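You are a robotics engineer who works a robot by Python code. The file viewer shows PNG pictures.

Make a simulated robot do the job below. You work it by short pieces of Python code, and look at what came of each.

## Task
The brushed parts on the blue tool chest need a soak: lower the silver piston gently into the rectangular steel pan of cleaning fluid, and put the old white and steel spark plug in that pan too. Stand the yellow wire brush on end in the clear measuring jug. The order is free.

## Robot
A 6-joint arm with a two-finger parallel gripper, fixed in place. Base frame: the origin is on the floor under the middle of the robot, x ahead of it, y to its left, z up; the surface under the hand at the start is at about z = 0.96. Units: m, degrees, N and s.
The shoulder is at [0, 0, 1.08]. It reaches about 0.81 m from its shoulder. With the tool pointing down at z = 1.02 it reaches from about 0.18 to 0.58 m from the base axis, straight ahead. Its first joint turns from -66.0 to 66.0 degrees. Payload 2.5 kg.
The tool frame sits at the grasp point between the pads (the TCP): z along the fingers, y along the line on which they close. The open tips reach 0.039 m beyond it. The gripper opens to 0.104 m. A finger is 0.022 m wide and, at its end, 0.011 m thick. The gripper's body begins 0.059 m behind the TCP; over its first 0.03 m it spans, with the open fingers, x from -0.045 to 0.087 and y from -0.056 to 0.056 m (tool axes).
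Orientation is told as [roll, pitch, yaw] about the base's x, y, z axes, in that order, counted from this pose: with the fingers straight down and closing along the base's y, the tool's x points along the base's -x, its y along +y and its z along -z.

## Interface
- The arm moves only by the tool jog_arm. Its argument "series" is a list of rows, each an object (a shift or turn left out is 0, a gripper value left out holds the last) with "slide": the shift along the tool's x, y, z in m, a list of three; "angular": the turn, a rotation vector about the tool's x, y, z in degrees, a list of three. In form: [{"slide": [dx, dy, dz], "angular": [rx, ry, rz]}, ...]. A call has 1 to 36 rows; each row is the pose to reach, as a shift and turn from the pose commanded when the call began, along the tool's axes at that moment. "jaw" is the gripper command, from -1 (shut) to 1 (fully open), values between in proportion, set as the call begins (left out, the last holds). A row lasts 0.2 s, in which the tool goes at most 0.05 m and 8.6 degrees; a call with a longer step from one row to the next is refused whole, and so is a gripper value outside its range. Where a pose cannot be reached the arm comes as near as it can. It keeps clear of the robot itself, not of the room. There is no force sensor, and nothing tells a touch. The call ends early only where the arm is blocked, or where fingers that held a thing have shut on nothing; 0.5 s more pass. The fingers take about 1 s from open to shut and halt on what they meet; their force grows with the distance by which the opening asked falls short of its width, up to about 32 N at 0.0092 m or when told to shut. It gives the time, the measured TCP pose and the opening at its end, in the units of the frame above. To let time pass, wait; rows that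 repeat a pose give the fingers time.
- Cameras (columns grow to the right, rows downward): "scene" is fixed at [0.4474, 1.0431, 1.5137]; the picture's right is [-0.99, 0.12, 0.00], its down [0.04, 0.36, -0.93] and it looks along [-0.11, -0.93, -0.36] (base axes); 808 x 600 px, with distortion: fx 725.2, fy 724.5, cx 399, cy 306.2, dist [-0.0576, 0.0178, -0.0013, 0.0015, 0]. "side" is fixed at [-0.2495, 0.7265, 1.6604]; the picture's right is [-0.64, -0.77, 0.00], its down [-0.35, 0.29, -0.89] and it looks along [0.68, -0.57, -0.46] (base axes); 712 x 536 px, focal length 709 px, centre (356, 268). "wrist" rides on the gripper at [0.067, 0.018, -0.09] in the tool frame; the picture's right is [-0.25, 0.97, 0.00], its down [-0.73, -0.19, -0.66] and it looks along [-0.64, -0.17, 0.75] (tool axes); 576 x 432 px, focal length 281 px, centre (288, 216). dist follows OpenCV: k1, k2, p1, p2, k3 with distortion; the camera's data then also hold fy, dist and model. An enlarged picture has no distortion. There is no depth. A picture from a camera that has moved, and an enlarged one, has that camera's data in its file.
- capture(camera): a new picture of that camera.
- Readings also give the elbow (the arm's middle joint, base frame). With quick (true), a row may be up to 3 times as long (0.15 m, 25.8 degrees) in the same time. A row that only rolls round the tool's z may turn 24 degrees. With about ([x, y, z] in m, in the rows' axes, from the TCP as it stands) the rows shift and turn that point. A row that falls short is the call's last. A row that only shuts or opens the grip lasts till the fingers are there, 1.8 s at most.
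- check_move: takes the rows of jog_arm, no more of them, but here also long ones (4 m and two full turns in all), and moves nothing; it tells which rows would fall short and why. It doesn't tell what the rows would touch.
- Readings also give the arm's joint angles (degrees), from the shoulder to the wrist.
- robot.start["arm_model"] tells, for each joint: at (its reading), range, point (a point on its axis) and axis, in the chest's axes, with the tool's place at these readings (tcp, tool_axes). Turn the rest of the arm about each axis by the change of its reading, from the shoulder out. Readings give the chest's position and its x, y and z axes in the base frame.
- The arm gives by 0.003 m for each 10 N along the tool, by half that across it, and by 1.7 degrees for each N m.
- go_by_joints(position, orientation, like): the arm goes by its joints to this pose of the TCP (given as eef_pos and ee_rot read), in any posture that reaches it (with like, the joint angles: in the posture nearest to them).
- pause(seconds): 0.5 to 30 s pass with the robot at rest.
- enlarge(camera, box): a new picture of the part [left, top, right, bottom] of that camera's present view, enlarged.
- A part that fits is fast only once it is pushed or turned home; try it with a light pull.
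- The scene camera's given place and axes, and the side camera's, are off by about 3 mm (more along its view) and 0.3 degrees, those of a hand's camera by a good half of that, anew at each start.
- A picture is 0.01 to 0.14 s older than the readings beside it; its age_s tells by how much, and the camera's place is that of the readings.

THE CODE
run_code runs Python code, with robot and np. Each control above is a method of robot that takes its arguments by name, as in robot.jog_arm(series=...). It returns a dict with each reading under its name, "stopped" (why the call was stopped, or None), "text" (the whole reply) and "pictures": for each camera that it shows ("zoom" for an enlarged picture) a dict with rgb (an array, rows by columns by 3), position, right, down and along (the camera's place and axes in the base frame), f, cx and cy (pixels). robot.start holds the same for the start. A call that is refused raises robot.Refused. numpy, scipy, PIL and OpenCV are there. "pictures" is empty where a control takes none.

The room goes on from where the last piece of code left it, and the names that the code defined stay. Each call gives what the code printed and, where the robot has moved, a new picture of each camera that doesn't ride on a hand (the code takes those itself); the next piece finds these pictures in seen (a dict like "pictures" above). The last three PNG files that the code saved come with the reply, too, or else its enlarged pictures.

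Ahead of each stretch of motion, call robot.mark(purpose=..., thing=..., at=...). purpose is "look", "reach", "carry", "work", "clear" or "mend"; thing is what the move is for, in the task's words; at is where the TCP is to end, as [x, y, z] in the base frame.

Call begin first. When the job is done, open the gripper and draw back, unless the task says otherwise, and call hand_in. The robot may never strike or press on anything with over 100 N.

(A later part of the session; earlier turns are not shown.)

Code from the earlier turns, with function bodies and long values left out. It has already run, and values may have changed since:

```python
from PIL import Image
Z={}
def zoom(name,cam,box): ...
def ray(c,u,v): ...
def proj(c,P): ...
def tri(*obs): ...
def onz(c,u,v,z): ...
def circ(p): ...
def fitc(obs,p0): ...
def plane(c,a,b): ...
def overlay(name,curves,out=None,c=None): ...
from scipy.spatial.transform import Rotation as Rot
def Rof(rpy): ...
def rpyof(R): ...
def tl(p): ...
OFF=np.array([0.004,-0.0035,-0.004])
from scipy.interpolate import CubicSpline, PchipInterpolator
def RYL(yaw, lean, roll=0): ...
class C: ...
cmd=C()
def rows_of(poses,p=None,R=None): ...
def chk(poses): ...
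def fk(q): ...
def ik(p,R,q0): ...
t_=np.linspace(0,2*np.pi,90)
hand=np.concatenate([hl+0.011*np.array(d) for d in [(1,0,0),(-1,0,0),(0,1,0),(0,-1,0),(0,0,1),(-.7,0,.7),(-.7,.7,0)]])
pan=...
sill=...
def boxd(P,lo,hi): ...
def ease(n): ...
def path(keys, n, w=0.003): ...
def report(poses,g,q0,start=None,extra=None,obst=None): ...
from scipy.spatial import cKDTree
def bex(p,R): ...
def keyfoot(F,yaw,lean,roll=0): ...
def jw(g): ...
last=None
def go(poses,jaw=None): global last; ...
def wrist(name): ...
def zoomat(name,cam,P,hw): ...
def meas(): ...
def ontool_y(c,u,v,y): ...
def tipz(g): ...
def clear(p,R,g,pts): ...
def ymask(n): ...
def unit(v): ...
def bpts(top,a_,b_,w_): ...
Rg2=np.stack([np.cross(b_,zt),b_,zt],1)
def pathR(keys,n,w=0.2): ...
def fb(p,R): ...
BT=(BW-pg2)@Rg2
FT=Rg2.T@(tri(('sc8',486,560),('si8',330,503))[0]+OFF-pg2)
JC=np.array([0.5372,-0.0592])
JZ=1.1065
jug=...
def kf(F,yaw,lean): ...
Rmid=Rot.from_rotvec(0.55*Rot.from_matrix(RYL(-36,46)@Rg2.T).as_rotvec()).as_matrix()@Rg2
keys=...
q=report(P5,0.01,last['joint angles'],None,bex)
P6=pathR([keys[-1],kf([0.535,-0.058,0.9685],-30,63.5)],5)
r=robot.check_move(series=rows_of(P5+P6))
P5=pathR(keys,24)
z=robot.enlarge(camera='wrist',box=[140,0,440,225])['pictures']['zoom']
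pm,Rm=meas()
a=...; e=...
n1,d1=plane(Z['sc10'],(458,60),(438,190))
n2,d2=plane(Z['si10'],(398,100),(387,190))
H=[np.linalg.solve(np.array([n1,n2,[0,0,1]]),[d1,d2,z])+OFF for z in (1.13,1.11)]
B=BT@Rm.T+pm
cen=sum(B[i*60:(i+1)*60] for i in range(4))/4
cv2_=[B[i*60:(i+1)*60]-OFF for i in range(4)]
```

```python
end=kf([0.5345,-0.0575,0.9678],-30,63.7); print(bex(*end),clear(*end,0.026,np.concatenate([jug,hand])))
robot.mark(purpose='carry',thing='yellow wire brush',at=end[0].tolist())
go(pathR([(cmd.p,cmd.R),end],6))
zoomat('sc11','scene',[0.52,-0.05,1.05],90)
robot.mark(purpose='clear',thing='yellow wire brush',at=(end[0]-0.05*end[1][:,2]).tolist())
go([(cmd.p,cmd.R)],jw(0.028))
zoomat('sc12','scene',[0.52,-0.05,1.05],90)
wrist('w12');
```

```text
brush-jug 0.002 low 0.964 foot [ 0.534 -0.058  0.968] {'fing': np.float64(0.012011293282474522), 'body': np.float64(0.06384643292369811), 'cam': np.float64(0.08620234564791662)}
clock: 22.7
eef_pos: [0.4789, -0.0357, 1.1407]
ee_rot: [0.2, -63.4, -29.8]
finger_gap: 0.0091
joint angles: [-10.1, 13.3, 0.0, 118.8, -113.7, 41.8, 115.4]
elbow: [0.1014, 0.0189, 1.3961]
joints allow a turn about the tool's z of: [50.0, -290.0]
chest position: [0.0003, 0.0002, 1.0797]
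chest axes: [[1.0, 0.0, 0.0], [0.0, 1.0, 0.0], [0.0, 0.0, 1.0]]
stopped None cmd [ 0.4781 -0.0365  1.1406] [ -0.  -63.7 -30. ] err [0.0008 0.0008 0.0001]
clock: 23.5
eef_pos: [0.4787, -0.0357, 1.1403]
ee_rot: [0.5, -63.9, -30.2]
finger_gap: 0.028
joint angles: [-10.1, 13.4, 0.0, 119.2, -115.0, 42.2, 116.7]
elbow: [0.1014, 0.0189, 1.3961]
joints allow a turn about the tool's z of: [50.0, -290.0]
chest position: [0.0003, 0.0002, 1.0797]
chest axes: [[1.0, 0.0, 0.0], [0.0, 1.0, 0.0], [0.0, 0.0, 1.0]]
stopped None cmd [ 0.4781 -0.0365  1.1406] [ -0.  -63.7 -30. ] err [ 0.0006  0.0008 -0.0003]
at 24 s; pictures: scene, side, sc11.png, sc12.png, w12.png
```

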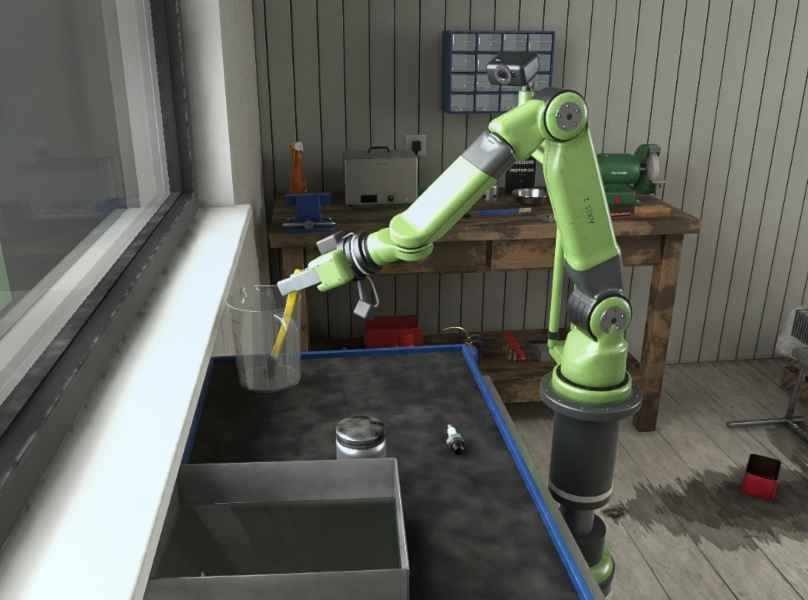

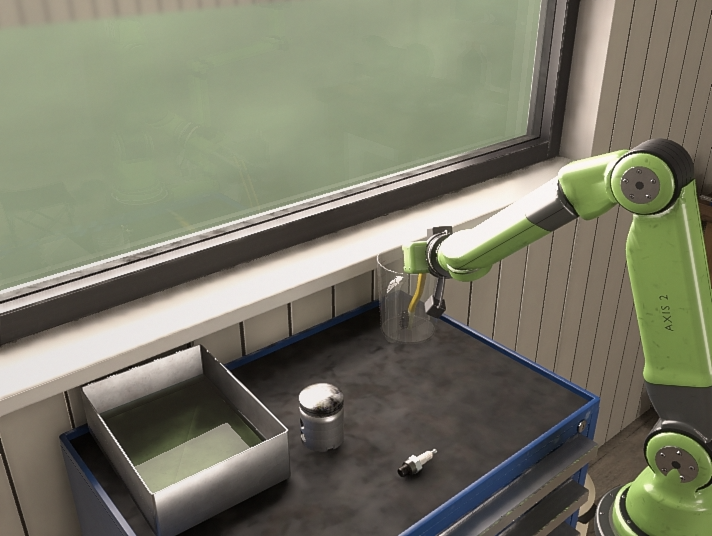

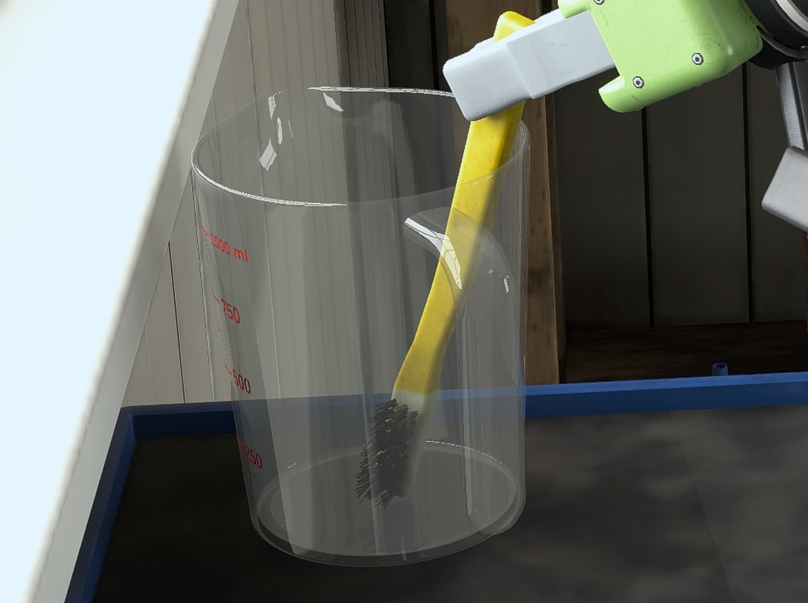

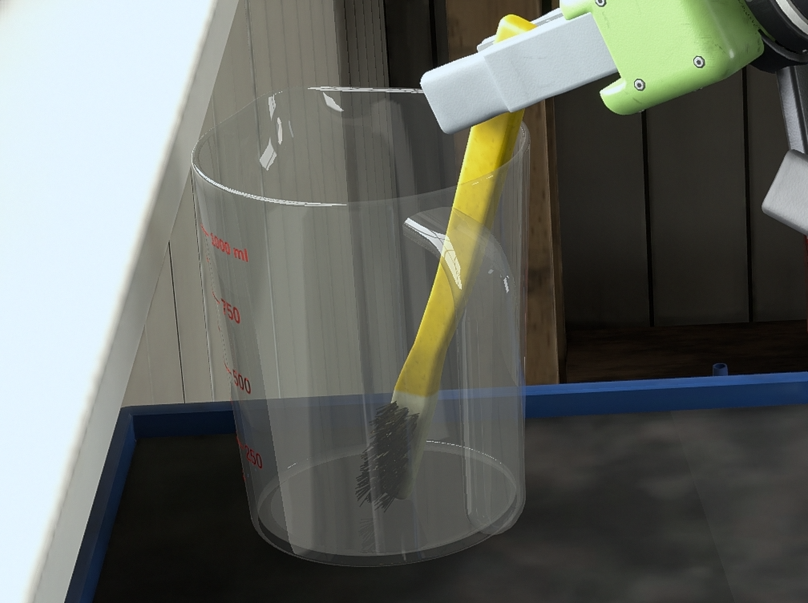

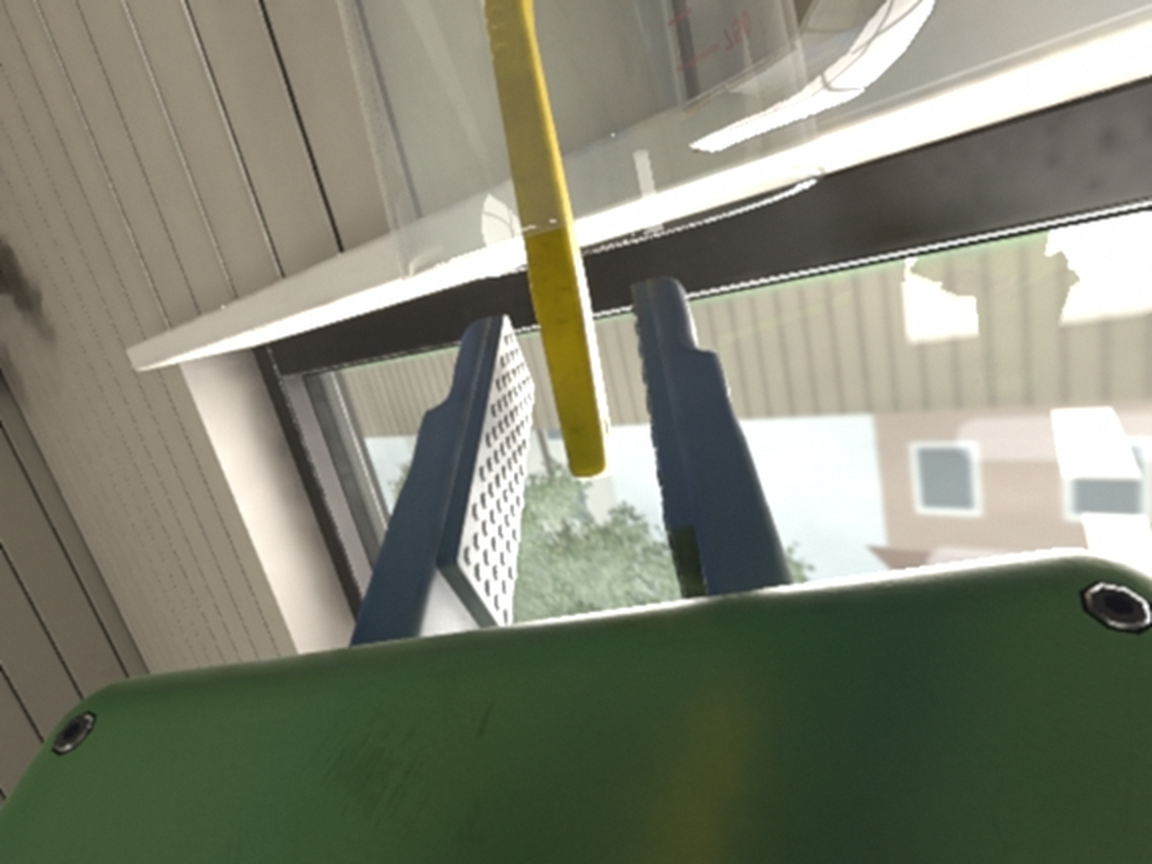

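```python
pm,Rm=meas(); BJ=BT@Rm.T+pm
PC=np.array([0.4055,0.2408])
def cyl(c,z0=0.961):
    return np.concatenate([np.stack([c[0]+r*np.cos(t_),c[1]+r*np.sin(t_),z0+z+0*t_],1) for z,r in [(z,.031) for z in np.linspace(0,.075,12)]+[(.078,.02),(.08,.01)]])
def pathJ(keys,n,q0):
    Q=[];q=q0
    for p,R in keys:
        q,e=ik(p,R,q); assert e<1e-4,(p,e); Q.append(q)
    Q=np.array(Q)
    d=[np.hypot(np.linalg.norm(keys[i+1][0]-keys[i][0]),0.2*Rot.from_matrix(keys[i][1].T@keys[i+1][1]).magnitude()) for i in range(len(keys)-1)]
    s=np.r_[0,np.cumsum(d)]; f=PchipInterpolator(s/s[-1],Q)
    out=[(fk(k)[0],Rot.from_matrix(fk(k)[1]).as_matrix()) for k in f(ease(n))]; out[-1]=keys[-1]; return out
LP=27; Rp=RYL(33,LP); pp=np.array([*PC,1.015]); prep=pp-0.085*Rp[:,2]
keys=[(cmd.p,cmd.R),(cmd.p-0.05*cmd.R[:,2]+[0,0,0.012],RYL(-28,58)),(np.array([0.40,0.085,1.16]),RYL(2,34)),(prep,Rp)]
P7=pathJ(keys,19,last['joint angles'])
obst=np.concatenate([jug,hand,pan,sill,BJ,cyl(PC)])
print([round(clear(*p,0.028,obst)['fing'],3) for p in P7[:6]])
q=report(P7,0.092,last['joint angles'],None,None,obst)
q=report([(pp,Rp)],0.092,q,P7[-1],None,obst)
PT=cKDTree(pan); PTt=(cyl(PC)-pp)@Rp
def pex(p,R):
    B=PTt@R.T+p; return 'piston-pan %.3f low %.3f'%(PT.query(B)[0].min(),B[:,2].min())
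PD=np.array([0.517,0.406])
keys=[[*pp,33,LP,0],[PC[0]+.004,PC[1]+.004,1.095,33,LP,0],[0.44,0.29,1.125,33,LP,0],[0.492,0.372,1.112,35,LP,0],[0.512,0.40,1.065,36,LP,0],[*PD,1.017,36,LP,0]]
P8=path(keys,22)
q=report(P8,0.062,q,(pp,Rp),pex)
print(clear(*P8[-1],0.085,np.concatenate([pan,sill])))
r=robot.check_move(series=rows_of(P7+[(pp,Rp)]+P8[3::2]));print(r['text'])
```

```text
[np.float64(0.008), np.float64(0.008), np.float64(0.009), np.float64(0.012), np.float64(0.02), np.float64(0.028)]
[ 0.476 -0.035  1.143] step 0.003 0.2 [ -10.   13.  119. -113.   42.  114.] e0.000 {'fing': 0.01, 'body': 0.049, 'cam': 0.089} 
[ 0.47  -0.032  1.152] step 0.011 0.5 [ -11.   11.  119. -109.   42.  111.] e0.000 {'fing': 0.018, 'body': 0.059, 'cam': 0.098} 
[ 0.461 -0.026  1.164] step 0.017 1.0 [ -12.    8.  119. -104.   41.  106.] e0.000 {'fing': 0.032, 'body': 0.075, 'cam': 0.115} 
[ 0.448 -0.019  1.175] step 0.018 2.0 [-13.   5. 119. -96.  41.  98.] e0.000 {'fing': 0.04, 'body': 0.093, 'cam': 0.132} 
[ 0.436 -0.012  1.172] step 0.015 4.4 [-14.   3. 119. -87.  41.  88.] e0.000 {'fing': 0.041, 'body': 0.103, 'cam': 0.147} 
[ 0.424 -0.003  1.162] step 0.017 6.5 [-14.   3. 118. -75.  41.  75.] e0.000 {'fing': 0.04, 'body': 0.107, 'cam': 0.163} 
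[0.414 0.013 1.156] step 0.020 7.8 [-15.   2. 116. -61.  41.  58.] e0.000 {'fing': 0.042, 'body': 0.112, 'cam': 0.179} 
[0.407 0.036 1.155] step 0.024 8.8 [-15.   2. 114. -46.  41.  41.] e0.000 {'fing': 0.048, 'body': 0.115, 'cam': 0.195} 
[0.404 0.062 1.157] step 0.026 8.7 [-15.   1. 112. -33.  41.  24.] e0.000 {'fing': 0.054, 'body': 0.117, 'cam': 0.202} 
[0.4   0.083 1.16 ] step 0.022 7.0 [-16.   1. 111. -25.  41.  13.] e0.000 {'fing': 0.066, 'body': 0.122, 'cam': 0.205} 
[0.397 0.101 1.157] step 0.019 5.5 [-17.   2. 111. -20.  41.   5.] e0.000 {'fing': 0.067, 'body': 0.127, 'cam': 0.204} 
[0.394 0.123 1.151] step 0.023 5.9 [-19.   3. 111. -15.  40.  -1.] e0.000 {'fing': 0.072, 'body': 0.135, 'cam': 0.197} 
[0.391 0.146 1.141] step 0.025 5.6 [-21.   4. 110. -12.  40.  -6.] e0.000 {'fing': 0.068, 'body': 0.147, 'cam': 0.186} 
[0.387 0.167 1.129] step 0.025 4.9 [-23.   6. 110.  -9.  39. -10.] e0.000 {'fing': 0.056, 'body': 0.148, 'cam': 0.175} 
[0.383 0.186 1.117] step 0.022 4.0 [-25.   8. 110.  -8.  38. -13.] e0.000 {'fing': 0.045, 'body': 0.137, 'cam': 0.164} 
[0.379 0.201 1.107] step 0.019 3.0 [-27.  10. 110.  -7.  37. -14.] e0.000 {'fing': 0.035, 'body': 0.127, 'cam': 0.155} 
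[0.376 0.211 1.098] step 0.014 2.1 [-29.  11. 110.  -6.  36. -14.] e0.000 {'fing': 0.031, 'body': 0.118, 'cam': 0.148} 
[0.374 0.218 1.093] step 0.009 1.2 [-29.  12. 110.  -6.  36. -14.] e0.000 {'fing': 0.03, 'body': 0.113, 'cam': 0.144} 
[0.373 0.22  1.091] step 0.003 0.4 [-30.  12. 110.  -6.  36. -14.] e0.000 {'fing': 0.03, 'body': 0.111, 'cam': 0.143} 
[0.406 0.241 1.015] step 0.085 0.0 [-30.  25. 109.  -2.  22. -12.] e0.000 {'fing': 0.014, 'body': 0.026, 'cam': 0.07} 
[0.406 0.241 1.017] step 0.002 0.0 [-30.  25. 109.  -2.  23. -12.] e0.000 {'fing': 0.028, 'body': 0.056, 'cam': 0.128} piston-pan 0.051 low 0.963
[0.406 0.241 1.024] step 0.007 0.0 [-30.  24. 108.  -2.  24. -12.] e0.000 {'fing': 0.028, 'body': 0.061, 'cam': 0.129} piston-pan 0.051 low 0.970
[0.406 0.241 1.034] step 0.011 0.0 [-30.  23. 107.  -3.  27. -12.] e0.000 {'fing': 0.027, 'body': 0.069, 'cam': 0.132} piston-pan 0.051 low 0.980
[0.406 0.241 1.048] step 0.014 0.0 [-30.  22. 106.  -5.  30. -13.] e0.000 {'fing': 0.027, 'body': 0.08, 'cam': 0.137} piston-pan 0.050 low 0.994
[0.407 0.242 1.064] step 0.016 0.0 [-30.  20. 104.  -6.  33. -13.] e0.000 {'fing': 0.026, 'body': 0.092, 'cam': 0.143} piston-pan 0.050 low 1.010
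[0.408 0.243 1.08 ] step 0.016 0.0 [-30.  19. 102.  -7.  37. -14.] e0.000 {'fing': 0.03, 'body': 0.105, 'cam': 0.15} piston-pan 0.048 low 1.026
[0.409 0.245 1.095] step 0.015 0.0 [-30.  19. 100.  -8.  41. -15.] e0.000 {'fing': 0.039, 'body': 0.116, 'cam': 0.156} piston-pan 0.047 low 1.041
[0.416 0.254 1.109] step 0.019 0.0 [-31.  19.  95. -10.  45. -15.] e0.000 {'fing': 0.043, 'body': 0.123, 'cam': 0.157} piston-pan 0.039 low 1.055
[0.43  0.275 1.121] step 0.027 0.0 [-32.  23.  87. -13.  50. -14.] e0.000 {'fing': 0.047, 'body': 0.126, 'cam': 0.15} piston-pan 0.031 low 1.067
[0.443 0.295 1.125] step 0.025 0.0 [-34.  26.  80. -15.  54. -13.] e0.000 {'fing': 0.05, 'body': 0.125, 'cam': 0.139} piston-pan 0.030 low 1.071
[0.457 0.317 1.124] step 0.026 0.3 [-35.  31.  73. -16.  57. -13.] e0.000 {'fing': 0.054, 'body': 0.124, 'cam': 0.127} piston-pan 0.029 low 1.070
[0.471 0.339 1.12 ] step 0.027 0.6 [-36.  36.  65. -18.  61. -14.] e0.000 {'fing': 0.046, 'body': 0.121, 'cam': 0.116} piston-pan 0.025 low 1.066
[0.484 0.36  1.116] step 0.024 0.6 [-37.  41.  57. -19.  65. -15.] e0.000 {'fing': 0.042, 'body': 0.116, 'cam': 0.109} piston-pan 0.023 low 1.062
[0.494 0.375 1.11 ] step 0.019 0.5 [-38.  45.  50. -20.  68. -16.] e0.000 {'fing': 0.041, 'body': 0.11, 'cam': 0.102} piston-pan 0.030 low 1.056
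[0.503 0.388 1.095] step 0.022 0.5 [-38.  50.  45. -20.  69. -16.] e0.000 {'fing': 0.04, 'body': 0.095, 'cam': 0.088} piston-pan 0.039 low 1.041
[0.51  0.397 1.076] step 0.022 0.3 [-38.  53.  42. -20.  68. -16.] e0.000 {'fing': 0.042, 'body': 0.076, 'cam': 0.071} piston-pan 0.048 low 1.022
[0.513 0.401 1.059] step 0.017 0.1 [-38.  55.  42. -19.  66. -15.] e0.000 {'fing': 0.041, 'body': 0.06, 'cam': 0.056} piston-pan 0.053 low 1.005
[0.515 0.404 1.045] step 0.014 0.0 [-38.  56.  42. -19.  64. -14.] e0.000 {'fing': 0.039, 'body': 0.047, 'cam': 0.045} piston-pan 0.055 low 0.991
[0.516 0.405 1.033] step 0.012 0.0 [-38.  57.  43. -18.  62. -14.] e0.000 {'fing': 0.037, 'body': 0.036, 'cam': 0.035} piston-pan 0.057 low 0.979
[0.517 0.406 1.024] step 0.009 0.0 [-39.  57.  44. -18.  61. -13.] e0.000 {'fing': 0.035, 'body': 0.028, 'cam': 0.028} piston-pan 0.058 low 0.970
[0.517 0.406 1.019] step 0.006 0.0 [-39.  57.  45. -17.  60. -13.] e0.000 {'fing': 0.033, 'body': 0.024, 'cam': 0.024} piston-pan 0.058 low 0.965
[0.517 0.406 1.017] step 0.002 0.0 [-39.  57.  45. -17.  59. -13.] e0.000 {'fing': 0.033, 'body': 0.022, 'cam': 0.023} piston-pan 0.058 low 0.963
{'fing': np.float64(0.02421596540444857), 'body': np.float64(0.022374015399551583), 'cam': np.float64(0.022904604317363242)}
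every row is in reach
at 24 s; pictures: scene, side
```

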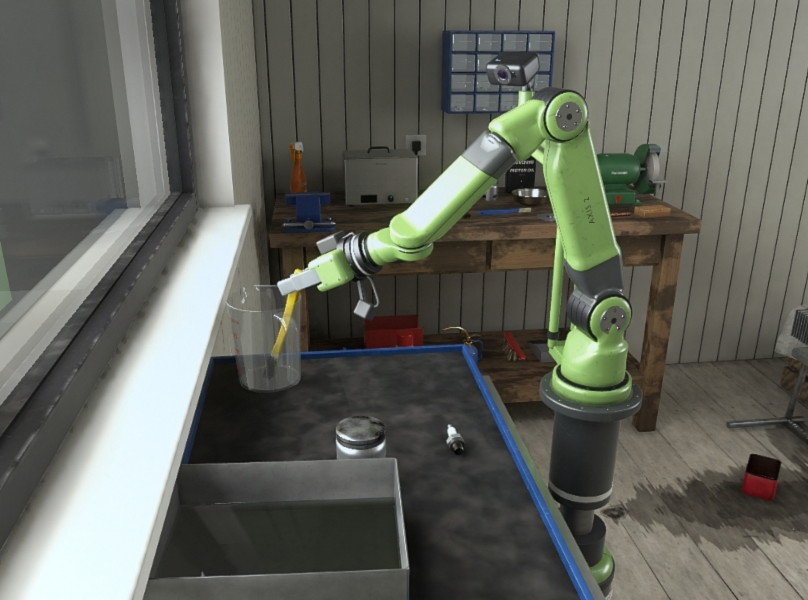

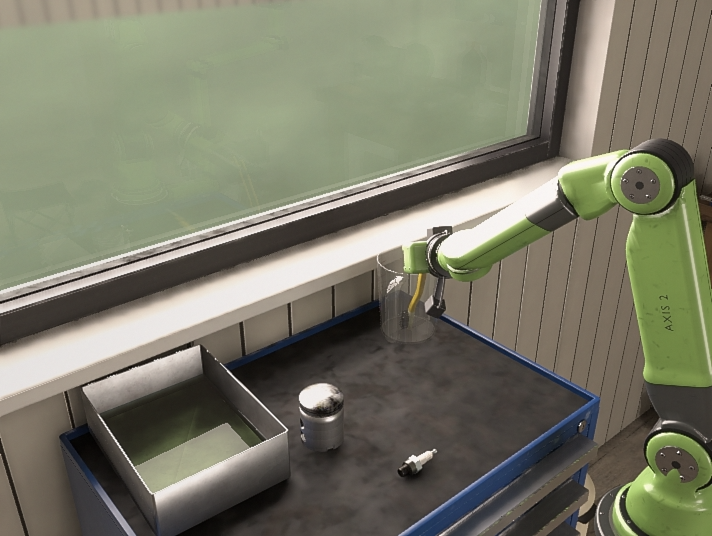

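```python
k1=(cmd.p-0.05*cmd.R[:,2]+[0,0,0.008],RYL(-29,59))
go(pathR([(cmd.p,cmd.R),k1],4),jw(0.05))
robot.mark(purpose='reach',thing='silver piston',at=pp.tolist())
P7=pathJ([k1,(np.array([0.40,0.085,1.16]),RYL(2,35)),(prep,Rp)],18,last['joint angles'])
def maxstep(P):
    P=[(cmd.p,cmd.R)]+P
    return max(np.linalg.norm(a[0]-b[0]) for a,b in zip(P,P[1:])),max(np.degrees(Rot.from_matrix(a[1].T@b[1]).magnitude()) for a,b in zip(P,P[1:]))
mc=min(min(clear(*p,0.092,obst).values()) for p in P7); print(maxstep(P7),mc)
assert mc>0.02 and maxstep(P7)[1]<8.6
go(P7,jw(0.09))
c=wrist('w13')
Image.fromarray(overlay('w13',[circ([*PC,1.0355,.031]),circ([*PC,.961,.031])])).resize((1152,864),Image.LANCZOS).save('w13.png')
zoomat('si13','side',[0.52,-0.05,1.05],85);
```

```text
clock: 24.7
eef_pos: [0.4391, -0.0136, 1.1706]
ee_rot: [0.1, -59.4, -28.7]
finger_gap: 0.0503
joint angles: [-14.4, 4.4, 0.0, 119.9, -94.3, 42.1, 96.5]
elbow: [0.0478, 0.0111, 1.4079]
joints allow a turn about the tool's z of: [70.0, -270.0]
chest position: [0.0003, 0.0002, 1.0797]
chest axes: [[1.0, 0.0, 0.0], [0.0, 1.0, 0.0], [0.0, 0.0, 1.0]]
stopped None cmd [ 0.4393 -0.014   1.1708] [  0. -59. -29.] err [-0.0002  0.0004 -0.0002]
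(np.float64(0.023977406054157376), np.float64(7.1565160274148925)) 0.02978338496017191
clock: 28.6
eef_pos: [0.3728, 0.219, 1.0897]
ee_rot: [0.1, -27.2, 32.8]
finger_gap: 0.0902
joint angles: [-29.8, 12.0, 0.0, 110.3, -6.4, 35.5, -14.2]
elbow: [0.0805, 0.0487, 1.3947]
joints allow a turn about the tool's z of: [180.0, -150.0]
chest position: [0.0003, 0.0002, 1.0797]
chest axes: [[1.0, 0.0, 0.0], [0.0, 1.0, 0.0], [0.0, 0.0, 1.0]]
stopped None cmd [0.3731 0.2198 1.0907] [  0. -27.  33.] err [-0.0003 -0.0008 -0.001 ]
at 29 s; pictures: scene, side, w13.png, si13.png
```

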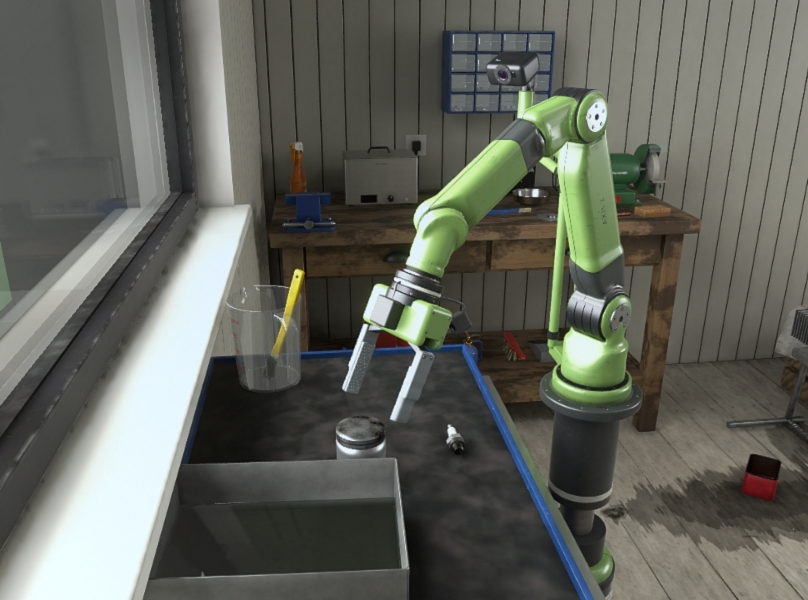

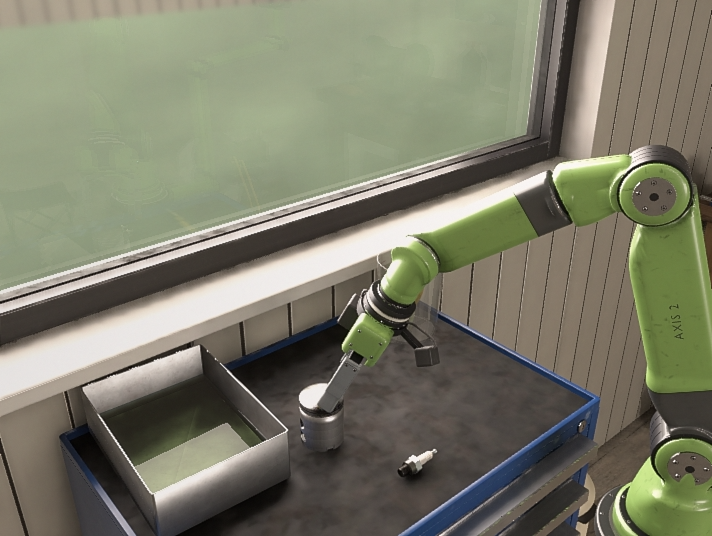

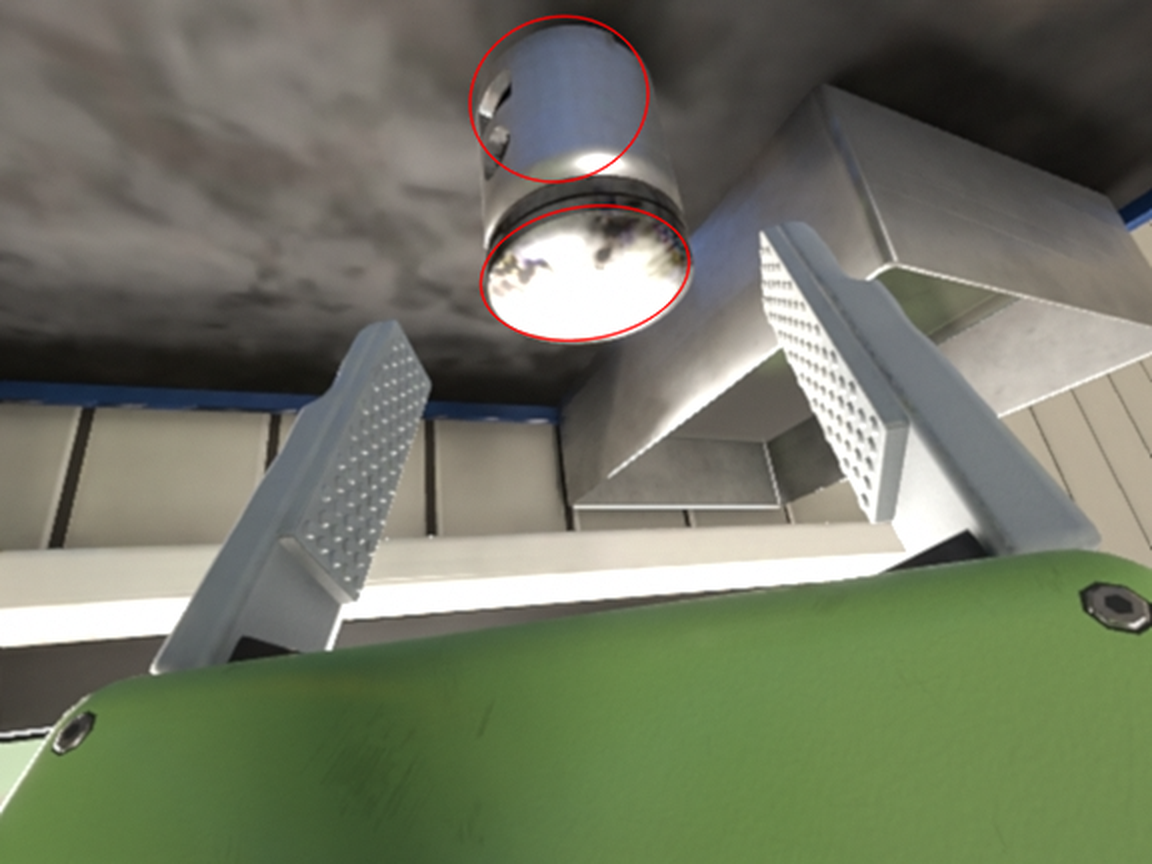

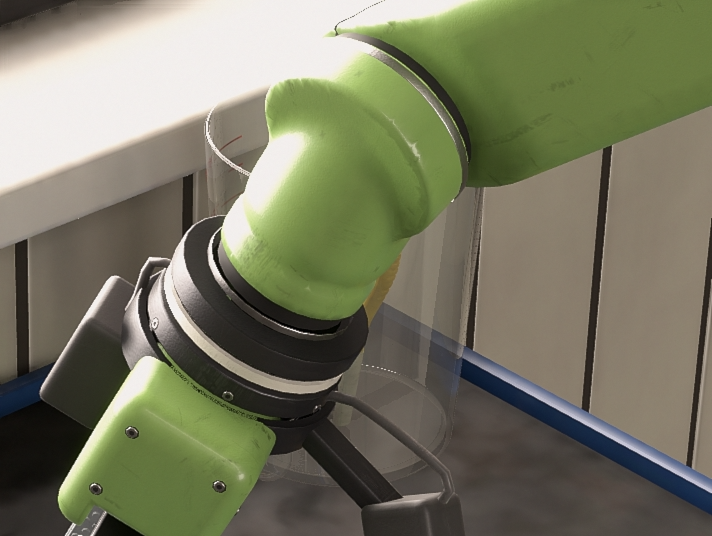

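```python
PC=np.array([0.4058,0.2412]); pp=np.array([*PC,1.013])
go(pathR([(cmd.p,cmd.R),(pp,Rp)],6))
go([(cmd.p,cmd.R)],-1)
wrist('w14')
zoomat('sc14','scene',[*PC,1.03],75);zoomat('si14','side',[*PC,1.02],75);
```

```text
clock: 30.2
eef_pos: [0.4067, 0.2417, 1.0128]
ee_rot: [0.1, -27.2, 32.8]
finger_gap: 0.0902
joint angles: [-30.1, 25.2, 0.0, 109.1, -1.5, 21.6, -11.7]
elbow: [0.1428, 0.0841, 1.3667]
joints allow a turn about the tool's z of: [180.0, -160.0]
chest position: [0.0003, 0.0002, 1.0797]
chest axes: [[1.0, 0.0, 0.0], [0.0, 1.0, 0.0], [0.0, 0.0, 1.0]]
stopped None cmd [0.4058 0.2412 1.013 ] [  0. -27.  33.] err [ 0.0009  0.0005 -0.0002]
clock: 31.4
eef_pos: [0.4066, 0.2418, 1.0128]
ee_rot: [-0.1, -27.2, 33.0]
finger_gap: 0.0631
joint angles: [-30.1, 25.2, 0.0, 109.1, -1.5, 21.5, -11.8]
elbow: [0.1428, 0.0841, 1.3667]
joints allow a turn about the tool's z of: [180.0, -160.0]
chest position: [0.0003, 0.0002, 1.0797]
chest axes: [[1.0, 0.0, 0.0], [0.0, 1.0, 0.0], [0.0, 0.0, 1.0]]
stopped None cmd [0.4058 0.2412 1.013 ] [  0. -27.  33.] err [ 0.0008  0.0006 -0.0002]
at 31 s; pictures: scene, side, w14.png, sc14.png, si14.png
```

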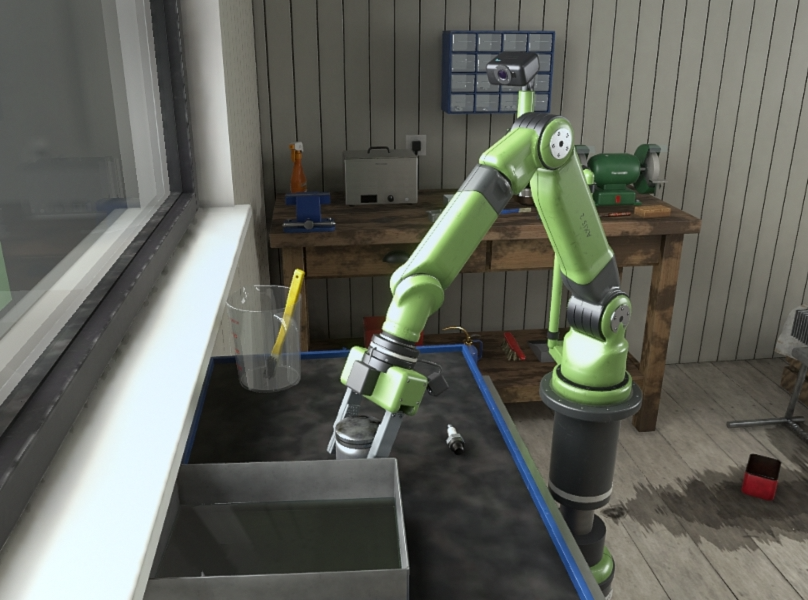

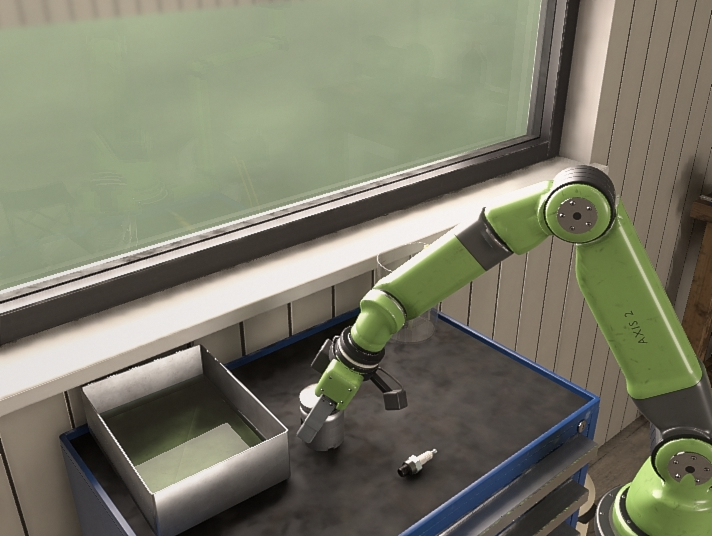

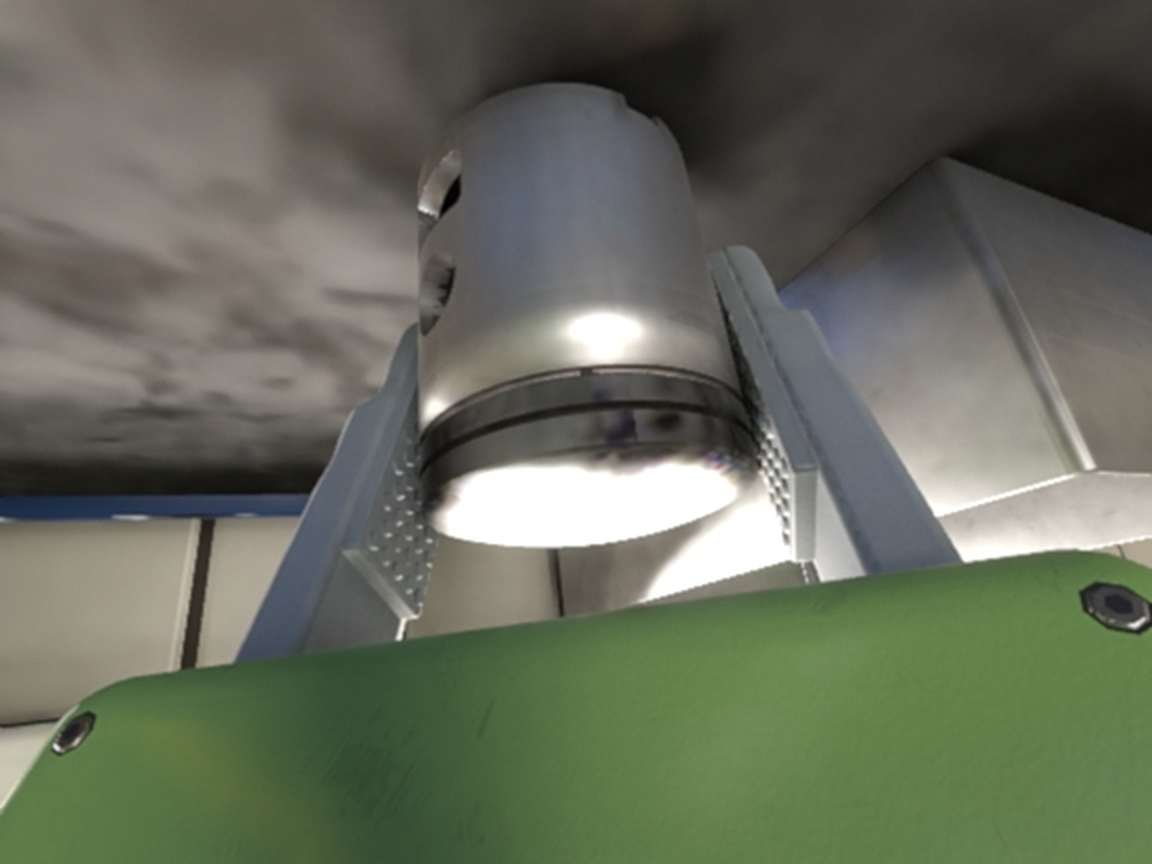

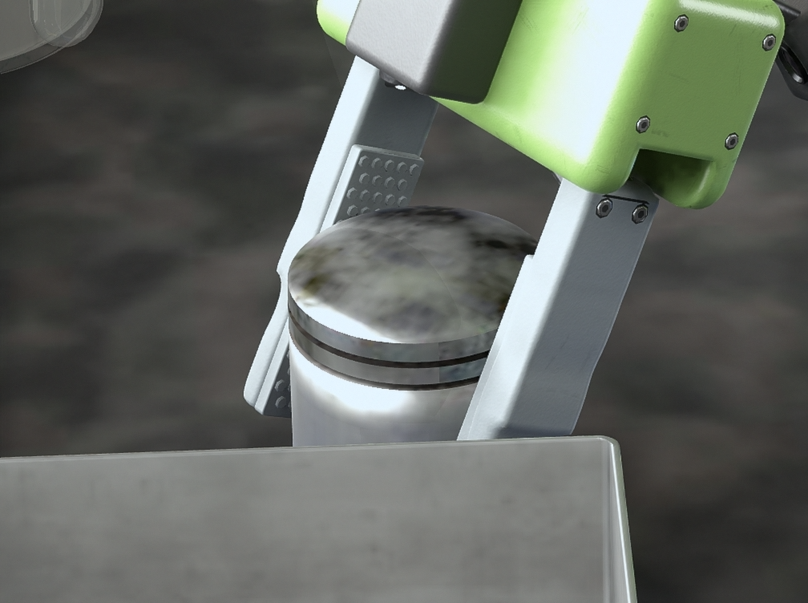

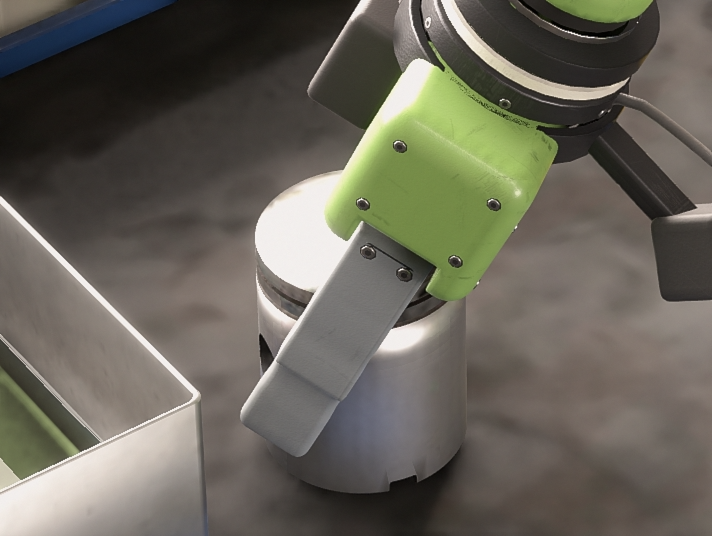

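```python
PD=np.array([0.517,0.406])
robot.mark(purpose='carry',thing='silver piston',at=[*PD.tolist(),1.015])
go(pathR([(cmd.p,cmd.R),(pp+[0,0,0.03],Rp)],4))
c=robot.capture(camera='wrist')['pictures']['wrist'];Z['w15']=c
def cmpimg(a,b,out): Image.fromarray(np.stack([Z[a]['rgb'][...,1],Z[b]['rgb'][...,1],Z[b]['rgb'][...,1]],-1)).resize((1152,864),Image.LANCZOS).save(out)
cmpimg('w14','w15','cmp.png')
PTt=(cyl(PC)-pp)@Rp
keys=[[*cmd.p,33,LP,0],[PC[0]+.006,PC[1]+.007,1.098,33,LP,0],[0.44,0.29,1.123,33,LP,0],[0.492,0.372,1.112,35,LP,0],[0.513,0.401,1.075,36,LP,0],[*PD,1.05,36,LP,0]]
P8=path(keys,16); q=report(P8,0.063,last['joint angles'],None,pex)
```

```text
clock: 32.5
eef_pos: [0.4066, 0.2407, 1.0422]
ee_rot: [0.0, -27.1, 33.0]
finger_gap: 0.0631
joint angles: [-30.1, 22.0, 0.0, 106.7, -4.0, 28.1, -12.5]
elbow: [0.1259, 0.0739, 1.3761]
joints allow a turn about the tool's z of: [180.0, -160.0]
chest position: [0.0003, 0.0002, 1.0797]
chest axes: [[1.0, 0.0, 0.0], [0.0, 1.0, 0.0], [0.0, 0.0, 1.0]]
stopped None cmd [0.4058 0.2412 1.043 ] [  0. -27.  33.] err [ 0.0008 -0.0005 -0.0008]
[0.406 0.241 1.046] step 0.003 0.0 [-30.  22. 106.  -4.  29. -13.] e0.000 {'fing': 0.027, 'body': 0.078, 'cam': 0.136} piston-pan 0.050 low 0.994
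[0.406 0.242 1.056] step 0.010 0.0 [-30.  21. 105.  -5.  31. -13.] e0.000 {'fing': 0.026, 'body': 0.086, 'cam': 0.14} piston-pan 0.050 low 1.004
[0.407 0.243 1.071] step 0.015 0.0 [-30.  20. 103.  -6.  35. -14.] e0.000 {'fing': 0.026, 'body': 0.098, 'cam': 0.146} piston-pan 0.049 low 1.019
[0.41  0.245 1.088] step 0.017 0.0 [-30.  19. 100.  -8.  39. -14.] e0.000 {'fing': 0.033, 'body': 0.11, 'cam': 0.152} piston-pan 0.046 low 1.036
[0.414 0.251 1.103] step 0.017 0.0 [-31.  19.  97. -10.  43. -14.] e0.000 {'fing': 0.04, 'body': 0.119, 'cam': 0.156} piston-pan 0.041 low 1.051
[0.426 0.269 1.117] step 0.026 0.0 [-32.  22.  90. -12.  48. -14.] e0.000 {'fing': 0.044, 'body': 0.123, 'cam': 0.15} piston-pan 0.032 low 1.065
[0.442 0.293 1.123] step 0.029 0.0 [-34.  26.  82. -14.  53. -13.] e0.000 {'fing': 0.048, 'body': 0.124, 'cam': 0.139} piston-pan 0.030 low 1.071
[0.457 0.317 1.122] step 0.029 0.3 [-35.  31.  74. -16.  57. -13.] e0.000 {'fing': 0.053, 'body': 0.122, 'cam': 0.125} piston-pan 0.029 low 1.070
[0.473 0.342 1.119] step 0.030 0.7 [-36.  36.  64. -18.  61. -14.] e0.000 {'fing': 0.044, 'body': 0.119, 'cam': 0.114} piston-pan 0.026 low 1.067
[0.487 0.364 1.114] step 0.027 0.7 [-37.  42.  55. -19.  66. -15.] e0.000 {'fing': 0.04, 'body': 0.114, 'cam': 0.106} piston-pan 0.026 low 1.062
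[0.498 0.381 1.106] step 0.022 0.6 [-38.  47.  47. -20.  69. -16.] e0.000 {'fing': 0.041, 'body': 0.107, 'cam': 0.099} piston-pan 0.035 low 1.054
[0.508 0.394 1.089] step 0.024 0.5 [-38.  52.  41. -21.  71. -17.] e0.000 {'fing': 0.043, 'body': 0.09, 'cam': 0.083} piston-pan 0.046 low 1.037
[0.513 0.401 1.074] step 0.018 0.2 [-38.  55.  38. -21.  70. -17.] e0.000 {'fing': 0.045, 'body': 0.074, 'cam': 0.07} piston-pan 0.053 low 1.022
[0.516 0.405 1.061] step 0.013 0.0 [-38.  56.  38. -20.  69. -16.] e0.000 {'fing': 0.044, 'body': 0.063, 'cam': 0.059} piston-pan 0.056 low 1.009
[0.517 0.406 1.053] step 0.009 0.0 [-39.  57.  39. -20.  67. -15.] e0.000 {'fing': 0.043, 'body': 0.055, 'cam': 0.052} piston-pan 0.057 low 1.001
[0.517 0.406 1.05 ] step 0.003 0.0 [-39.  57.  39. -20.  67. -15.] e0.000 {'fing': 0.042, 'body': 0.052, 'cam': 0.05} piston-pan 0.058 low 0.998
at 33 s; pictures: scene, side, cmp.png
```

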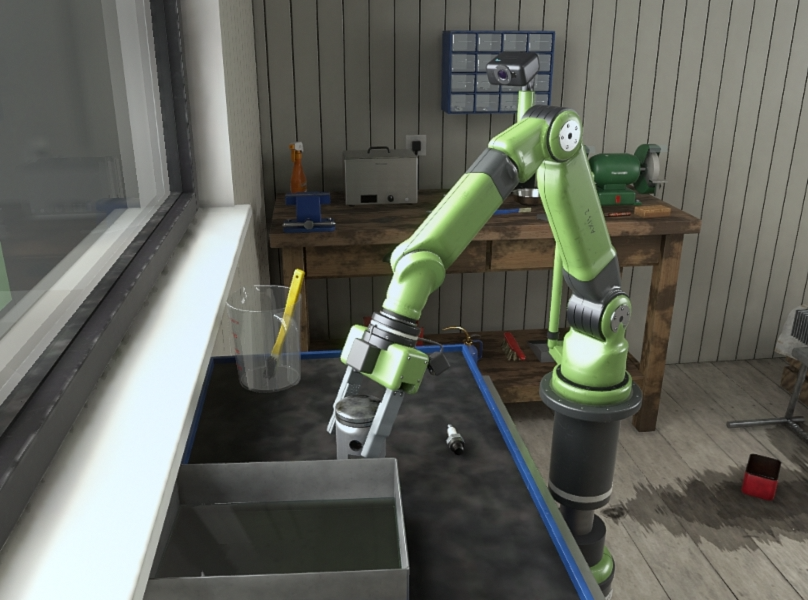

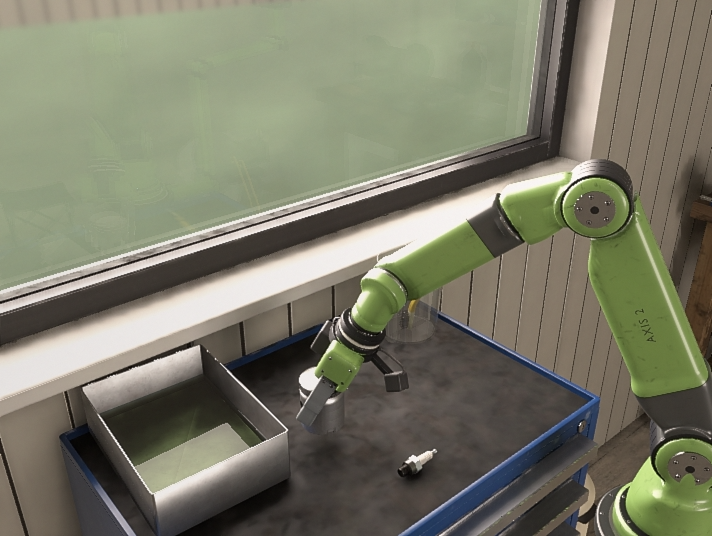

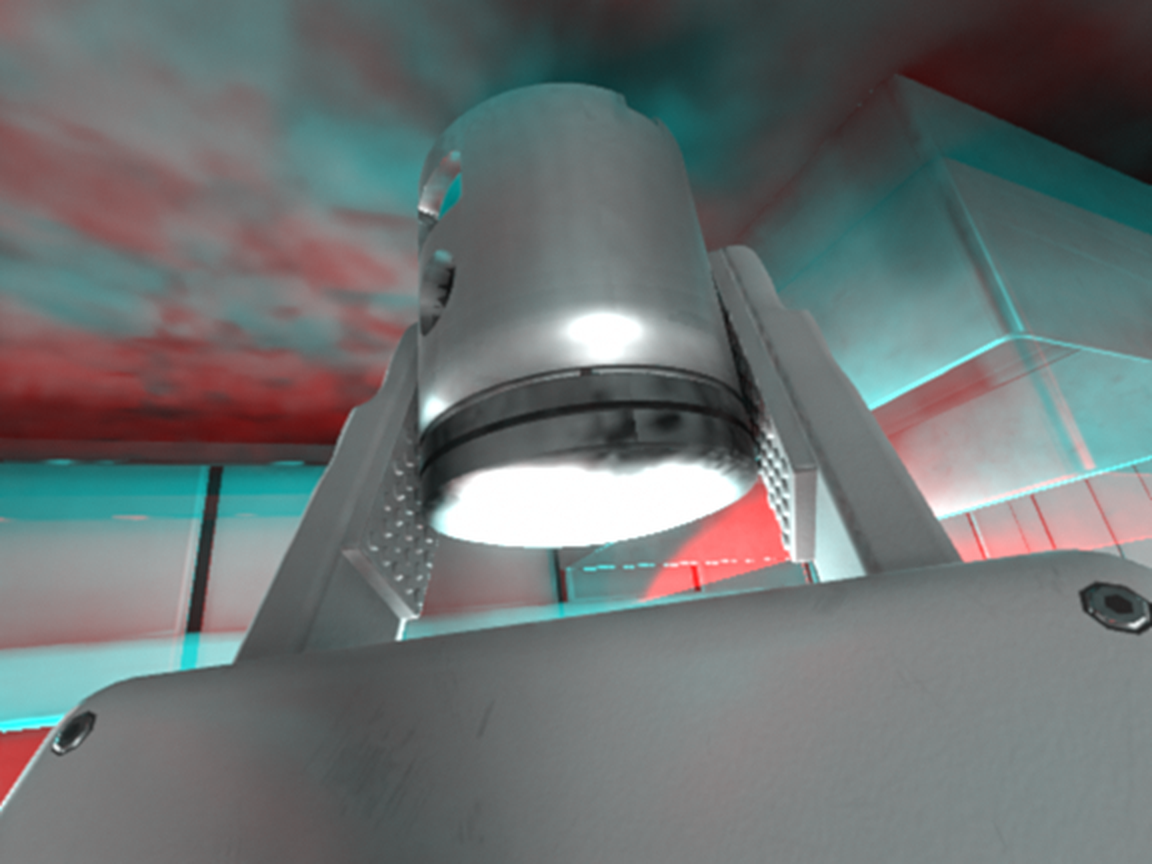

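```python
Rd=RYL(36,LP)
P9=P8[:14]+[(np.array([*PD,z]),Rd) for z in (1.052,1.045,1.0395,1.0345,1.030,1.026,1.0225,1.0195,1.017,1.0155,1.0147)]
go(P9)
c=robot.capture(camera='wrist')['pictures']['wrist'];Z['w16']=c
cmpimg('w15','w16','cmp.png')
zoomat('sc16','scene',[*PD,1.03],130);zoomat('si16','side',[*PD,1.02],100);
```

```text
clock: 37.7
eef_pos: [0.5165, 0.4067, 1.0173]
ee_rot: [0.0, -27.4, 36.2]
finger_gap: 0.0631
joint angles: [-38.5, 57.1, 0.0, 45.9, -17.0, 58.0, -12.3]
elbow: [0.2294, 0.1813, 1.2359]
joints allow a turn about the tool's z of: [180.0, -160.0]
chest position: [0.0003, 0.0002, 1.0797]
chest axes: [[1.0, 0.0, 0.0], [0.0, 1.0, 0.0], [0.0, 0.0, 1.0]]
stopped None cmd [0.517  0.406  1.0147] [  0. -27.  36.] err [-0.0005  0.0007  0.0026]
at 38 s; pictures: scene, side, cmp.png, sc16.png, si16.png
```

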